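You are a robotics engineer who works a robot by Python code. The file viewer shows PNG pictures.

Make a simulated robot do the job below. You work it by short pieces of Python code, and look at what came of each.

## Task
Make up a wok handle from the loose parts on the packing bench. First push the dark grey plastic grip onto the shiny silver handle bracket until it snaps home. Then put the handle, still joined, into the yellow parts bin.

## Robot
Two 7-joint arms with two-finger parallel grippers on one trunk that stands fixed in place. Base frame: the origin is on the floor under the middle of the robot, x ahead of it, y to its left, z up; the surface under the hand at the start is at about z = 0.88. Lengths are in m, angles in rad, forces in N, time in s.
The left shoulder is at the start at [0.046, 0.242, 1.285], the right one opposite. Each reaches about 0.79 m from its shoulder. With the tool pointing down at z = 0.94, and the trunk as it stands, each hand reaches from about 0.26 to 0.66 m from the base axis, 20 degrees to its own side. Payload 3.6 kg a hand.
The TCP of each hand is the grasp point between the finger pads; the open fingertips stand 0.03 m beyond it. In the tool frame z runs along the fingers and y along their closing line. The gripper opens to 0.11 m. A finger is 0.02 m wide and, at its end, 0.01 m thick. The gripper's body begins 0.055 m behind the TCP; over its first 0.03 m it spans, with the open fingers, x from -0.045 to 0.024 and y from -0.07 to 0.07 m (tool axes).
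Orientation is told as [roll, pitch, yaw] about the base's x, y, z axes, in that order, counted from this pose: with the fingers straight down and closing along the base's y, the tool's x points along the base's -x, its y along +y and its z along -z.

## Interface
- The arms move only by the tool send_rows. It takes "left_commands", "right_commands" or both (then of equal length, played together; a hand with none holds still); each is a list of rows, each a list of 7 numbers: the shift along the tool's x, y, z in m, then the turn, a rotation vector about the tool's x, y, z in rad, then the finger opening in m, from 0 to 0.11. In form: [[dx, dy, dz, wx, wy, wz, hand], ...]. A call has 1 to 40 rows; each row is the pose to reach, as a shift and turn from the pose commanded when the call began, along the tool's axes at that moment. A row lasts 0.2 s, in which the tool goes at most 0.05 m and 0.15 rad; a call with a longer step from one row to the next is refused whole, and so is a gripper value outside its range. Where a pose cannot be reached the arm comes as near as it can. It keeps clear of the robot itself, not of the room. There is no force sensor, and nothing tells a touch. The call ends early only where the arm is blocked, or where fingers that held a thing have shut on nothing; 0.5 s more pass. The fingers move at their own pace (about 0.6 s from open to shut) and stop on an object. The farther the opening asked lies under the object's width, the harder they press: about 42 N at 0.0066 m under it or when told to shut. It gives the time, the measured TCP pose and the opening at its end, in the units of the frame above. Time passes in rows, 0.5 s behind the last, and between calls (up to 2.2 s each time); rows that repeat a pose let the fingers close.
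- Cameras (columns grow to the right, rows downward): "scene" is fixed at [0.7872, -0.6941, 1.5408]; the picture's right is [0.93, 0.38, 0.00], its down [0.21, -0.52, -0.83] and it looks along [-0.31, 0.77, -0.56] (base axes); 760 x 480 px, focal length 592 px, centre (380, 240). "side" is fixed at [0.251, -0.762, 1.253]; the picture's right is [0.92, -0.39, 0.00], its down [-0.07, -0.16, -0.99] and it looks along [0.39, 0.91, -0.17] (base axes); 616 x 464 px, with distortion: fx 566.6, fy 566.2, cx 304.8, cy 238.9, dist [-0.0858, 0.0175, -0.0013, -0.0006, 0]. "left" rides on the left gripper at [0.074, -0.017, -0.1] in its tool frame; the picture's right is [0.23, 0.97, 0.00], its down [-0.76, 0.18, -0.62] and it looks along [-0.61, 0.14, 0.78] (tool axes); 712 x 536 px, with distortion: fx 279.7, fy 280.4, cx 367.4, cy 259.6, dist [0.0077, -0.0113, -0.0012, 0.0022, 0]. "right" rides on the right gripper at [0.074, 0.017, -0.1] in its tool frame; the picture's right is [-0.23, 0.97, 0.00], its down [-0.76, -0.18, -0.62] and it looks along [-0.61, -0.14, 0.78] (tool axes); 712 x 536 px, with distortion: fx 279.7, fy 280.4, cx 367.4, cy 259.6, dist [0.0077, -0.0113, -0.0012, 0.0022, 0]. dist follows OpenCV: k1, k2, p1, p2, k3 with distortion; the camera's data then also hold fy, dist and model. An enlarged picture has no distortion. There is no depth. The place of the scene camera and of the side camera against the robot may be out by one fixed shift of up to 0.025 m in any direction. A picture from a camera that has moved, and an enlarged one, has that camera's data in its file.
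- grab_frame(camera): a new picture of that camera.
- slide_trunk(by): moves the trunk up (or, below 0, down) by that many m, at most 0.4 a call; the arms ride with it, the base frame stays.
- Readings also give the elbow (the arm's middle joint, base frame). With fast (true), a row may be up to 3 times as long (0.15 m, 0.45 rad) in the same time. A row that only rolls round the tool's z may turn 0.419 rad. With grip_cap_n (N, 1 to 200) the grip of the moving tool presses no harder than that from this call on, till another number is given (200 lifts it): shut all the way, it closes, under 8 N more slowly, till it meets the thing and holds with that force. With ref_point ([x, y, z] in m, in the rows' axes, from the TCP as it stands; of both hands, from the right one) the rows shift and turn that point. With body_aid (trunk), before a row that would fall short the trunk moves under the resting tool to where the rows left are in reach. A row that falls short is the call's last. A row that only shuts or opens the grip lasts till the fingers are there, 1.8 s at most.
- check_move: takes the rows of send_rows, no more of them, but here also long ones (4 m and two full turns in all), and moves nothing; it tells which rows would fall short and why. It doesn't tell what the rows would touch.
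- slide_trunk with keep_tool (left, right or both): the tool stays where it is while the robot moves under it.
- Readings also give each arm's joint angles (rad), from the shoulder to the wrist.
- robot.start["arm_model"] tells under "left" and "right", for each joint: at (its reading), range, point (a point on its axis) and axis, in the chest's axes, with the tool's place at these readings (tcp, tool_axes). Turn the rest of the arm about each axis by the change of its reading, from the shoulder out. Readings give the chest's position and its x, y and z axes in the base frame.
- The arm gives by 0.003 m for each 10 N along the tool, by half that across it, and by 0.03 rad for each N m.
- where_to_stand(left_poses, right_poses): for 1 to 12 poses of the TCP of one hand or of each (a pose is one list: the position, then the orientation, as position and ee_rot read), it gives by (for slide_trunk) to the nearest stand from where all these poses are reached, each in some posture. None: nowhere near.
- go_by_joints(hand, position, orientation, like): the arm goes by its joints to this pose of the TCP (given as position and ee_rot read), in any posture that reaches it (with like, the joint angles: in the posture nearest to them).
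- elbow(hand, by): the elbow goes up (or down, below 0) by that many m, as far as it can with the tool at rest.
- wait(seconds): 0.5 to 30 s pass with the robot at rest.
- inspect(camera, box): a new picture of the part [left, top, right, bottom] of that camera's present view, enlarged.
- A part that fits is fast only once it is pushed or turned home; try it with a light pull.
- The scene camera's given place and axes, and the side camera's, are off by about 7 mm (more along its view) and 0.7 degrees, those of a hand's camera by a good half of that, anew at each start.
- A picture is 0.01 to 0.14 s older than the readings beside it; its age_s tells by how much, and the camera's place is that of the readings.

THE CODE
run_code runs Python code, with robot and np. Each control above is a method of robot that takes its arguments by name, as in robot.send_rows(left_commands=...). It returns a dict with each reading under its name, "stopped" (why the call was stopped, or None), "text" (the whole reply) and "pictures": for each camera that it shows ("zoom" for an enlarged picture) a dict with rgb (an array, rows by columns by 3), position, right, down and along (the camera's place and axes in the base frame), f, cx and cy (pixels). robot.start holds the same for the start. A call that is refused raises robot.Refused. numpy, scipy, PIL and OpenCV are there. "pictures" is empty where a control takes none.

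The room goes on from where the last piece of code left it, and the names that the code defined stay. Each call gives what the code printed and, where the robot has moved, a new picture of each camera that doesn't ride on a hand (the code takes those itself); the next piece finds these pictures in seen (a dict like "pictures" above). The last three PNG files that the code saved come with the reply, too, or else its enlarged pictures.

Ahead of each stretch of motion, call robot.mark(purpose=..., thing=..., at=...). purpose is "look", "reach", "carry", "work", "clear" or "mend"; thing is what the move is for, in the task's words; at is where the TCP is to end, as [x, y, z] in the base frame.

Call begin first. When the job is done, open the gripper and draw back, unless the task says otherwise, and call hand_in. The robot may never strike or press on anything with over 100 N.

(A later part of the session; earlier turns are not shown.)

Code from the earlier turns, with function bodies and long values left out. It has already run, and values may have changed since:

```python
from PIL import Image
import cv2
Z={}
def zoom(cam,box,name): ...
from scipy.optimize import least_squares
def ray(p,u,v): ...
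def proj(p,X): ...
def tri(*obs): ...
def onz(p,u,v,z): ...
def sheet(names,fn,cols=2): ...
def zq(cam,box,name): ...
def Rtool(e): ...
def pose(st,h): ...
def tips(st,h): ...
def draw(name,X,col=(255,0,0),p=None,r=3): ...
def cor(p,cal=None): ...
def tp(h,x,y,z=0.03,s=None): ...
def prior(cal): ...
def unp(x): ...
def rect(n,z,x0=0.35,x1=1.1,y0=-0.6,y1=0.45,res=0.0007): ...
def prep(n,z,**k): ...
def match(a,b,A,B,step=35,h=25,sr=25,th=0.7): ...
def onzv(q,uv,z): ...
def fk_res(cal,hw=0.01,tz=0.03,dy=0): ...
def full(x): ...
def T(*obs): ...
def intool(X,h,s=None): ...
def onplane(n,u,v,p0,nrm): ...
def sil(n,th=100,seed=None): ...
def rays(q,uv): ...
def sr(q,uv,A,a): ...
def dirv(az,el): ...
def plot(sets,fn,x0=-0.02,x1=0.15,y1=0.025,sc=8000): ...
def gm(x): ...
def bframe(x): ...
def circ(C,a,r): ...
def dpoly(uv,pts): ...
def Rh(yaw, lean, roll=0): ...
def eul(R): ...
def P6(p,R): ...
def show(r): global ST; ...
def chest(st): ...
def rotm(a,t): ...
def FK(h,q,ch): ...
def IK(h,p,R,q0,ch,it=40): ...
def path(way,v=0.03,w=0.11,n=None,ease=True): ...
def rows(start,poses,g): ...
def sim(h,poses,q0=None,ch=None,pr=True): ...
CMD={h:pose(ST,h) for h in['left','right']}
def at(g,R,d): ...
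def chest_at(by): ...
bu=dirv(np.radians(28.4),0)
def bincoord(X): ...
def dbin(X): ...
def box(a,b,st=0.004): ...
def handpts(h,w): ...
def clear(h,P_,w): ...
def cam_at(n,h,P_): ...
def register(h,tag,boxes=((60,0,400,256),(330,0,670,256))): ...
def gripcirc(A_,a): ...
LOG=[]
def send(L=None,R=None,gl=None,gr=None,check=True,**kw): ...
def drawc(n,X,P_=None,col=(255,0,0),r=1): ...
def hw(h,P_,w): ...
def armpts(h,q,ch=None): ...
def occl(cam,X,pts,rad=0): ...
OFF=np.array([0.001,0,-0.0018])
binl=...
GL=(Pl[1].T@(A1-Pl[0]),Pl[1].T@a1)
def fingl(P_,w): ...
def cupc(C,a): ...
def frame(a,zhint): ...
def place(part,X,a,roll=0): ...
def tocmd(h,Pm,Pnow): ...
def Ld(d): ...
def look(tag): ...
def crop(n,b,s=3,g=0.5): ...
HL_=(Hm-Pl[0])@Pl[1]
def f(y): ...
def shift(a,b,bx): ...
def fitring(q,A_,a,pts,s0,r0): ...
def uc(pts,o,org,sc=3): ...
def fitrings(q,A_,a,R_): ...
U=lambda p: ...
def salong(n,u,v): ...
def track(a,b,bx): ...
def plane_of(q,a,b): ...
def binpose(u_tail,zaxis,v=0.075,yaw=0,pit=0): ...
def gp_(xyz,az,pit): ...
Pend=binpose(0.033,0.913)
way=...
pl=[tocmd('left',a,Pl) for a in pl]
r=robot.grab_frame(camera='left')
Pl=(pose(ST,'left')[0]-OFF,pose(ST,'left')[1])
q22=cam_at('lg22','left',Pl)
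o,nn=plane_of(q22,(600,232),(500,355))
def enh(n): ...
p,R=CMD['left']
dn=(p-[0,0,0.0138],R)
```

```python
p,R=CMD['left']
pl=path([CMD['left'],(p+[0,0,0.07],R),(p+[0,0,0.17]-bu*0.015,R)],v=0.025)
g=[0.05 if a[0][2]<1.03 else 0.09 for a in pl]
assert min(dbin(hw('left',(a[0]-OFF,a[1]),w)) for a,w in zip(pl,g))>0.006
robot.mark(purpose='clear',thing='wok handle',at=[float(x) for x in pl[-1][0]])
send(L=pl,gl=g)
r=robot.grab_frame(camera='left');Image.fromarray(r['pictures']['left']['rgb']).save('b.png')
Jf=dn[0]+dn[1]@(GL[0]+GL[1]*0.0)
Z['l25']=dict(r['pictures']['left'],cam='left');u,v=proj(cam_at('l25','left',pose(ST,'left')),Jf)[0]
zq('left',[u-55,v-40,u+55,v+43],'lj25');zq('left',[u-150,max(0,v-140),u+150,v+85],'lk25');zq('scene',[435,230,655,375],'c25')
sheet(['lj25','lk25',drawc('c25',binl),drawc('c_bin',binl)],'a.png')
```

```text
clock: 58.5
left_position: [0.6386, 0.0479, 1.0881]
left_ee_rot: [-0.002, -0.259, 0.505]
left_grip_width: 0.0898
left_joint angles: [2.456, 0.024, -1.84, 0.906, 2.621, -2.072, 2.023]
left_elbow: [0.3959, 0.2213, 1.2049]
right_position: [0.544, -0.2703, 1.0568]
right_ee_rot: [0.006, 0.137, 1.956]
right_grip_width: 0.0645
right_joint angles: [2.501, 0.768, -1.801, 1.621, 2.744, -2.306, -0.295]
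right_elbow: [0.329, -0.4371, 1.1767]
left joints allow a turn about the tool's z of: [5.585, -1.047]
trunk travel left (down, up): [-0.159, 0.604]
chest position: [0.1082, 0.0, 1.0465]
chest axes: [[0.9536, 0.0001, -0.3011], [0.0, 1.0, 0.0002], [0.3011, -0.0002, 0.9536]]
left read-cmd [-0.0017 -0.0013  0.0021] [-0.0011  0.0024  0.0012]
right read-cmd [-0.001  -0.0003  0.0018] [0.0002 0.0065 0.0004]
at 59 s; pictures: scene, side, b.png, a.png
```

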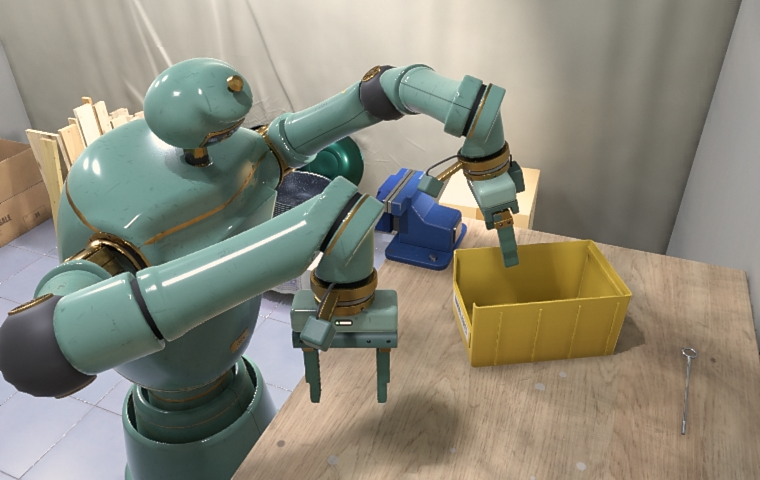

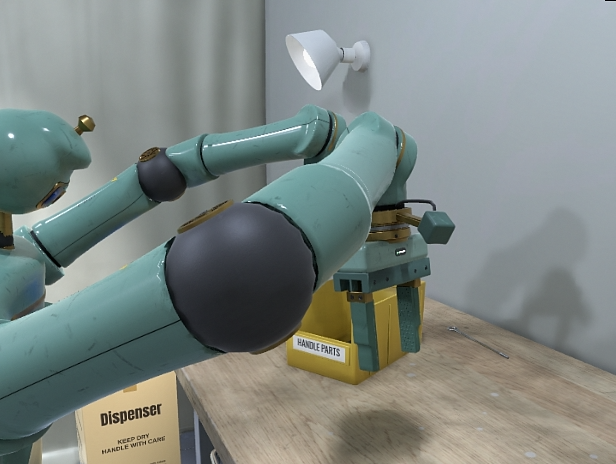

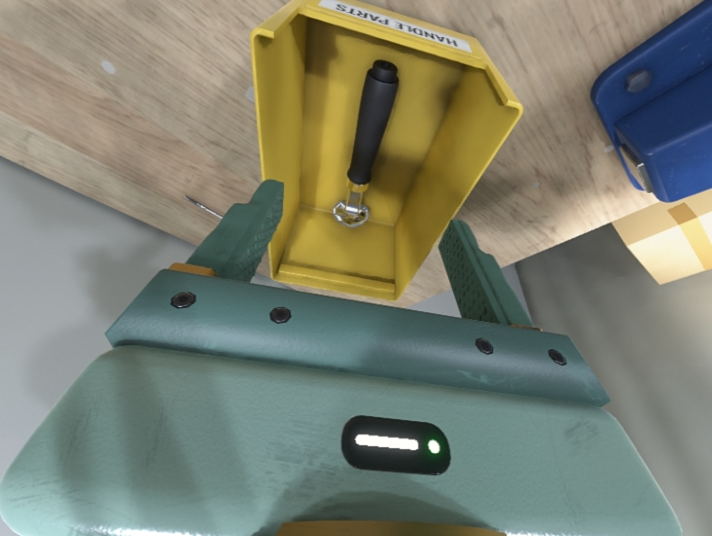

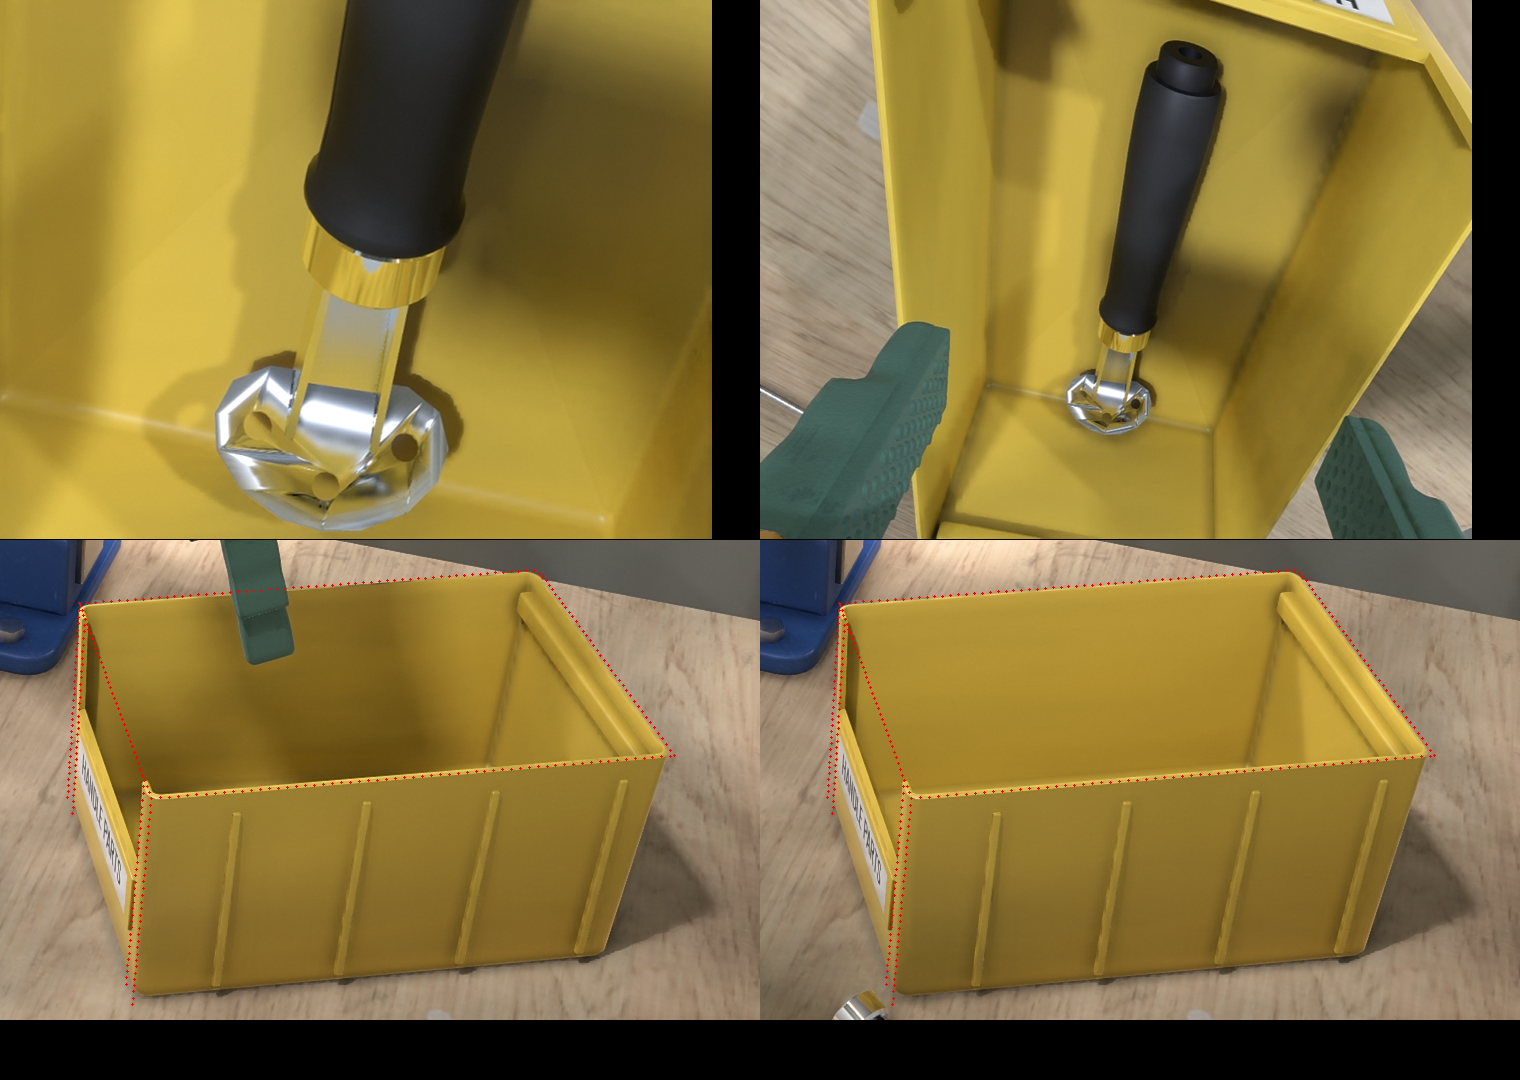

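```python
Pn=(pose(ST,'left')[0]-OFF,pose(ST,'left')[1]);Pd=(pose(LOG[-3][1],'left')[0]-OFF,pose(LOG[-3][1],'left')[1])
Af,af=Pd[0]+Pd[1]@GL[0],Pd[1]@GL[1];qj=cam_at('lj25','left',Pn);qk=cam_at('lk25','left',Pn)
tail=onz(qk,430,53,(Af+af*.128)[2])
colp=[(305,190),(325,235),(392,258),(445,245),(465,212)]
def mk(x):
    a=dirv(x[0],np.arcsin(af[2]));return tail-a*(.1285+x[1]),a
s=least_squares(lambda x:dpoly(proj(qj,circ(mk(x)[0]+mk(x)[1]*.0135,mk(x)[1],.0144)),colp),[np.arctan2(af[1],af[0]),0],x_scale=[.01,.001]);Af,af=mk(s.x);print(s.x,s.fun)
nf=np.cross([0,0,1],-af);nf/=np.linalg.norm(nf);uf=np.cross(-af,nf);Cf=Af+af*0.0101
for sag in[0,5,12]:
    Q=rotm(nf,np.radians(sag));print(sag,proj(qj,[Cf+Q@(-af*.0505+nf*k+uf*.0071) for k in(-.015,.015)]).mean(0))
print('seen',np.mean([(260,424),(405,447)],0))
X=np.vstack([gripcirc(Af,af),cupc(Cf,-af)]);sheet([drawc('lj25',X,Pn)],'a.png',1)
```

```text
[-2.6345 -0.0011] [0.5527 3.6985 0.0996 2.873  3.0691]
0 [329.0084 446.1627]
5 [330.8517 432.3777]
12 [333.9384 411.051 ]
seen [332.5 435.5]
at 59 s; pictures: a.png
```

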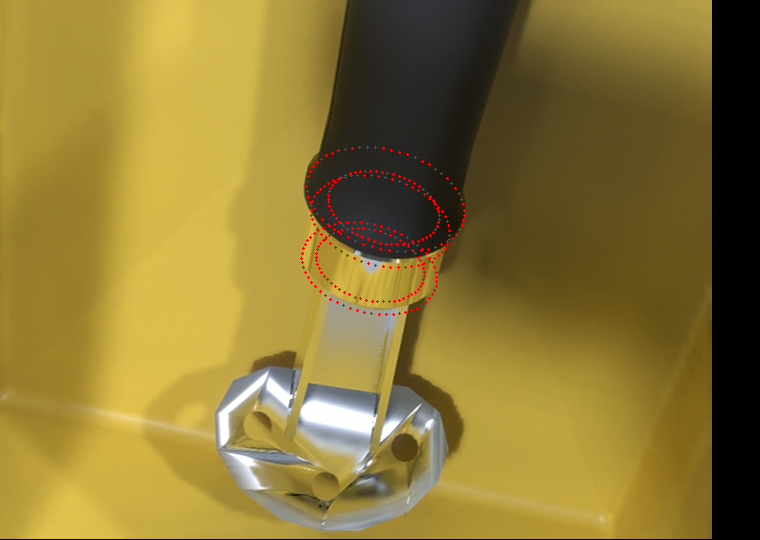

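Request:
hand_in()

```text
Handed in.
```

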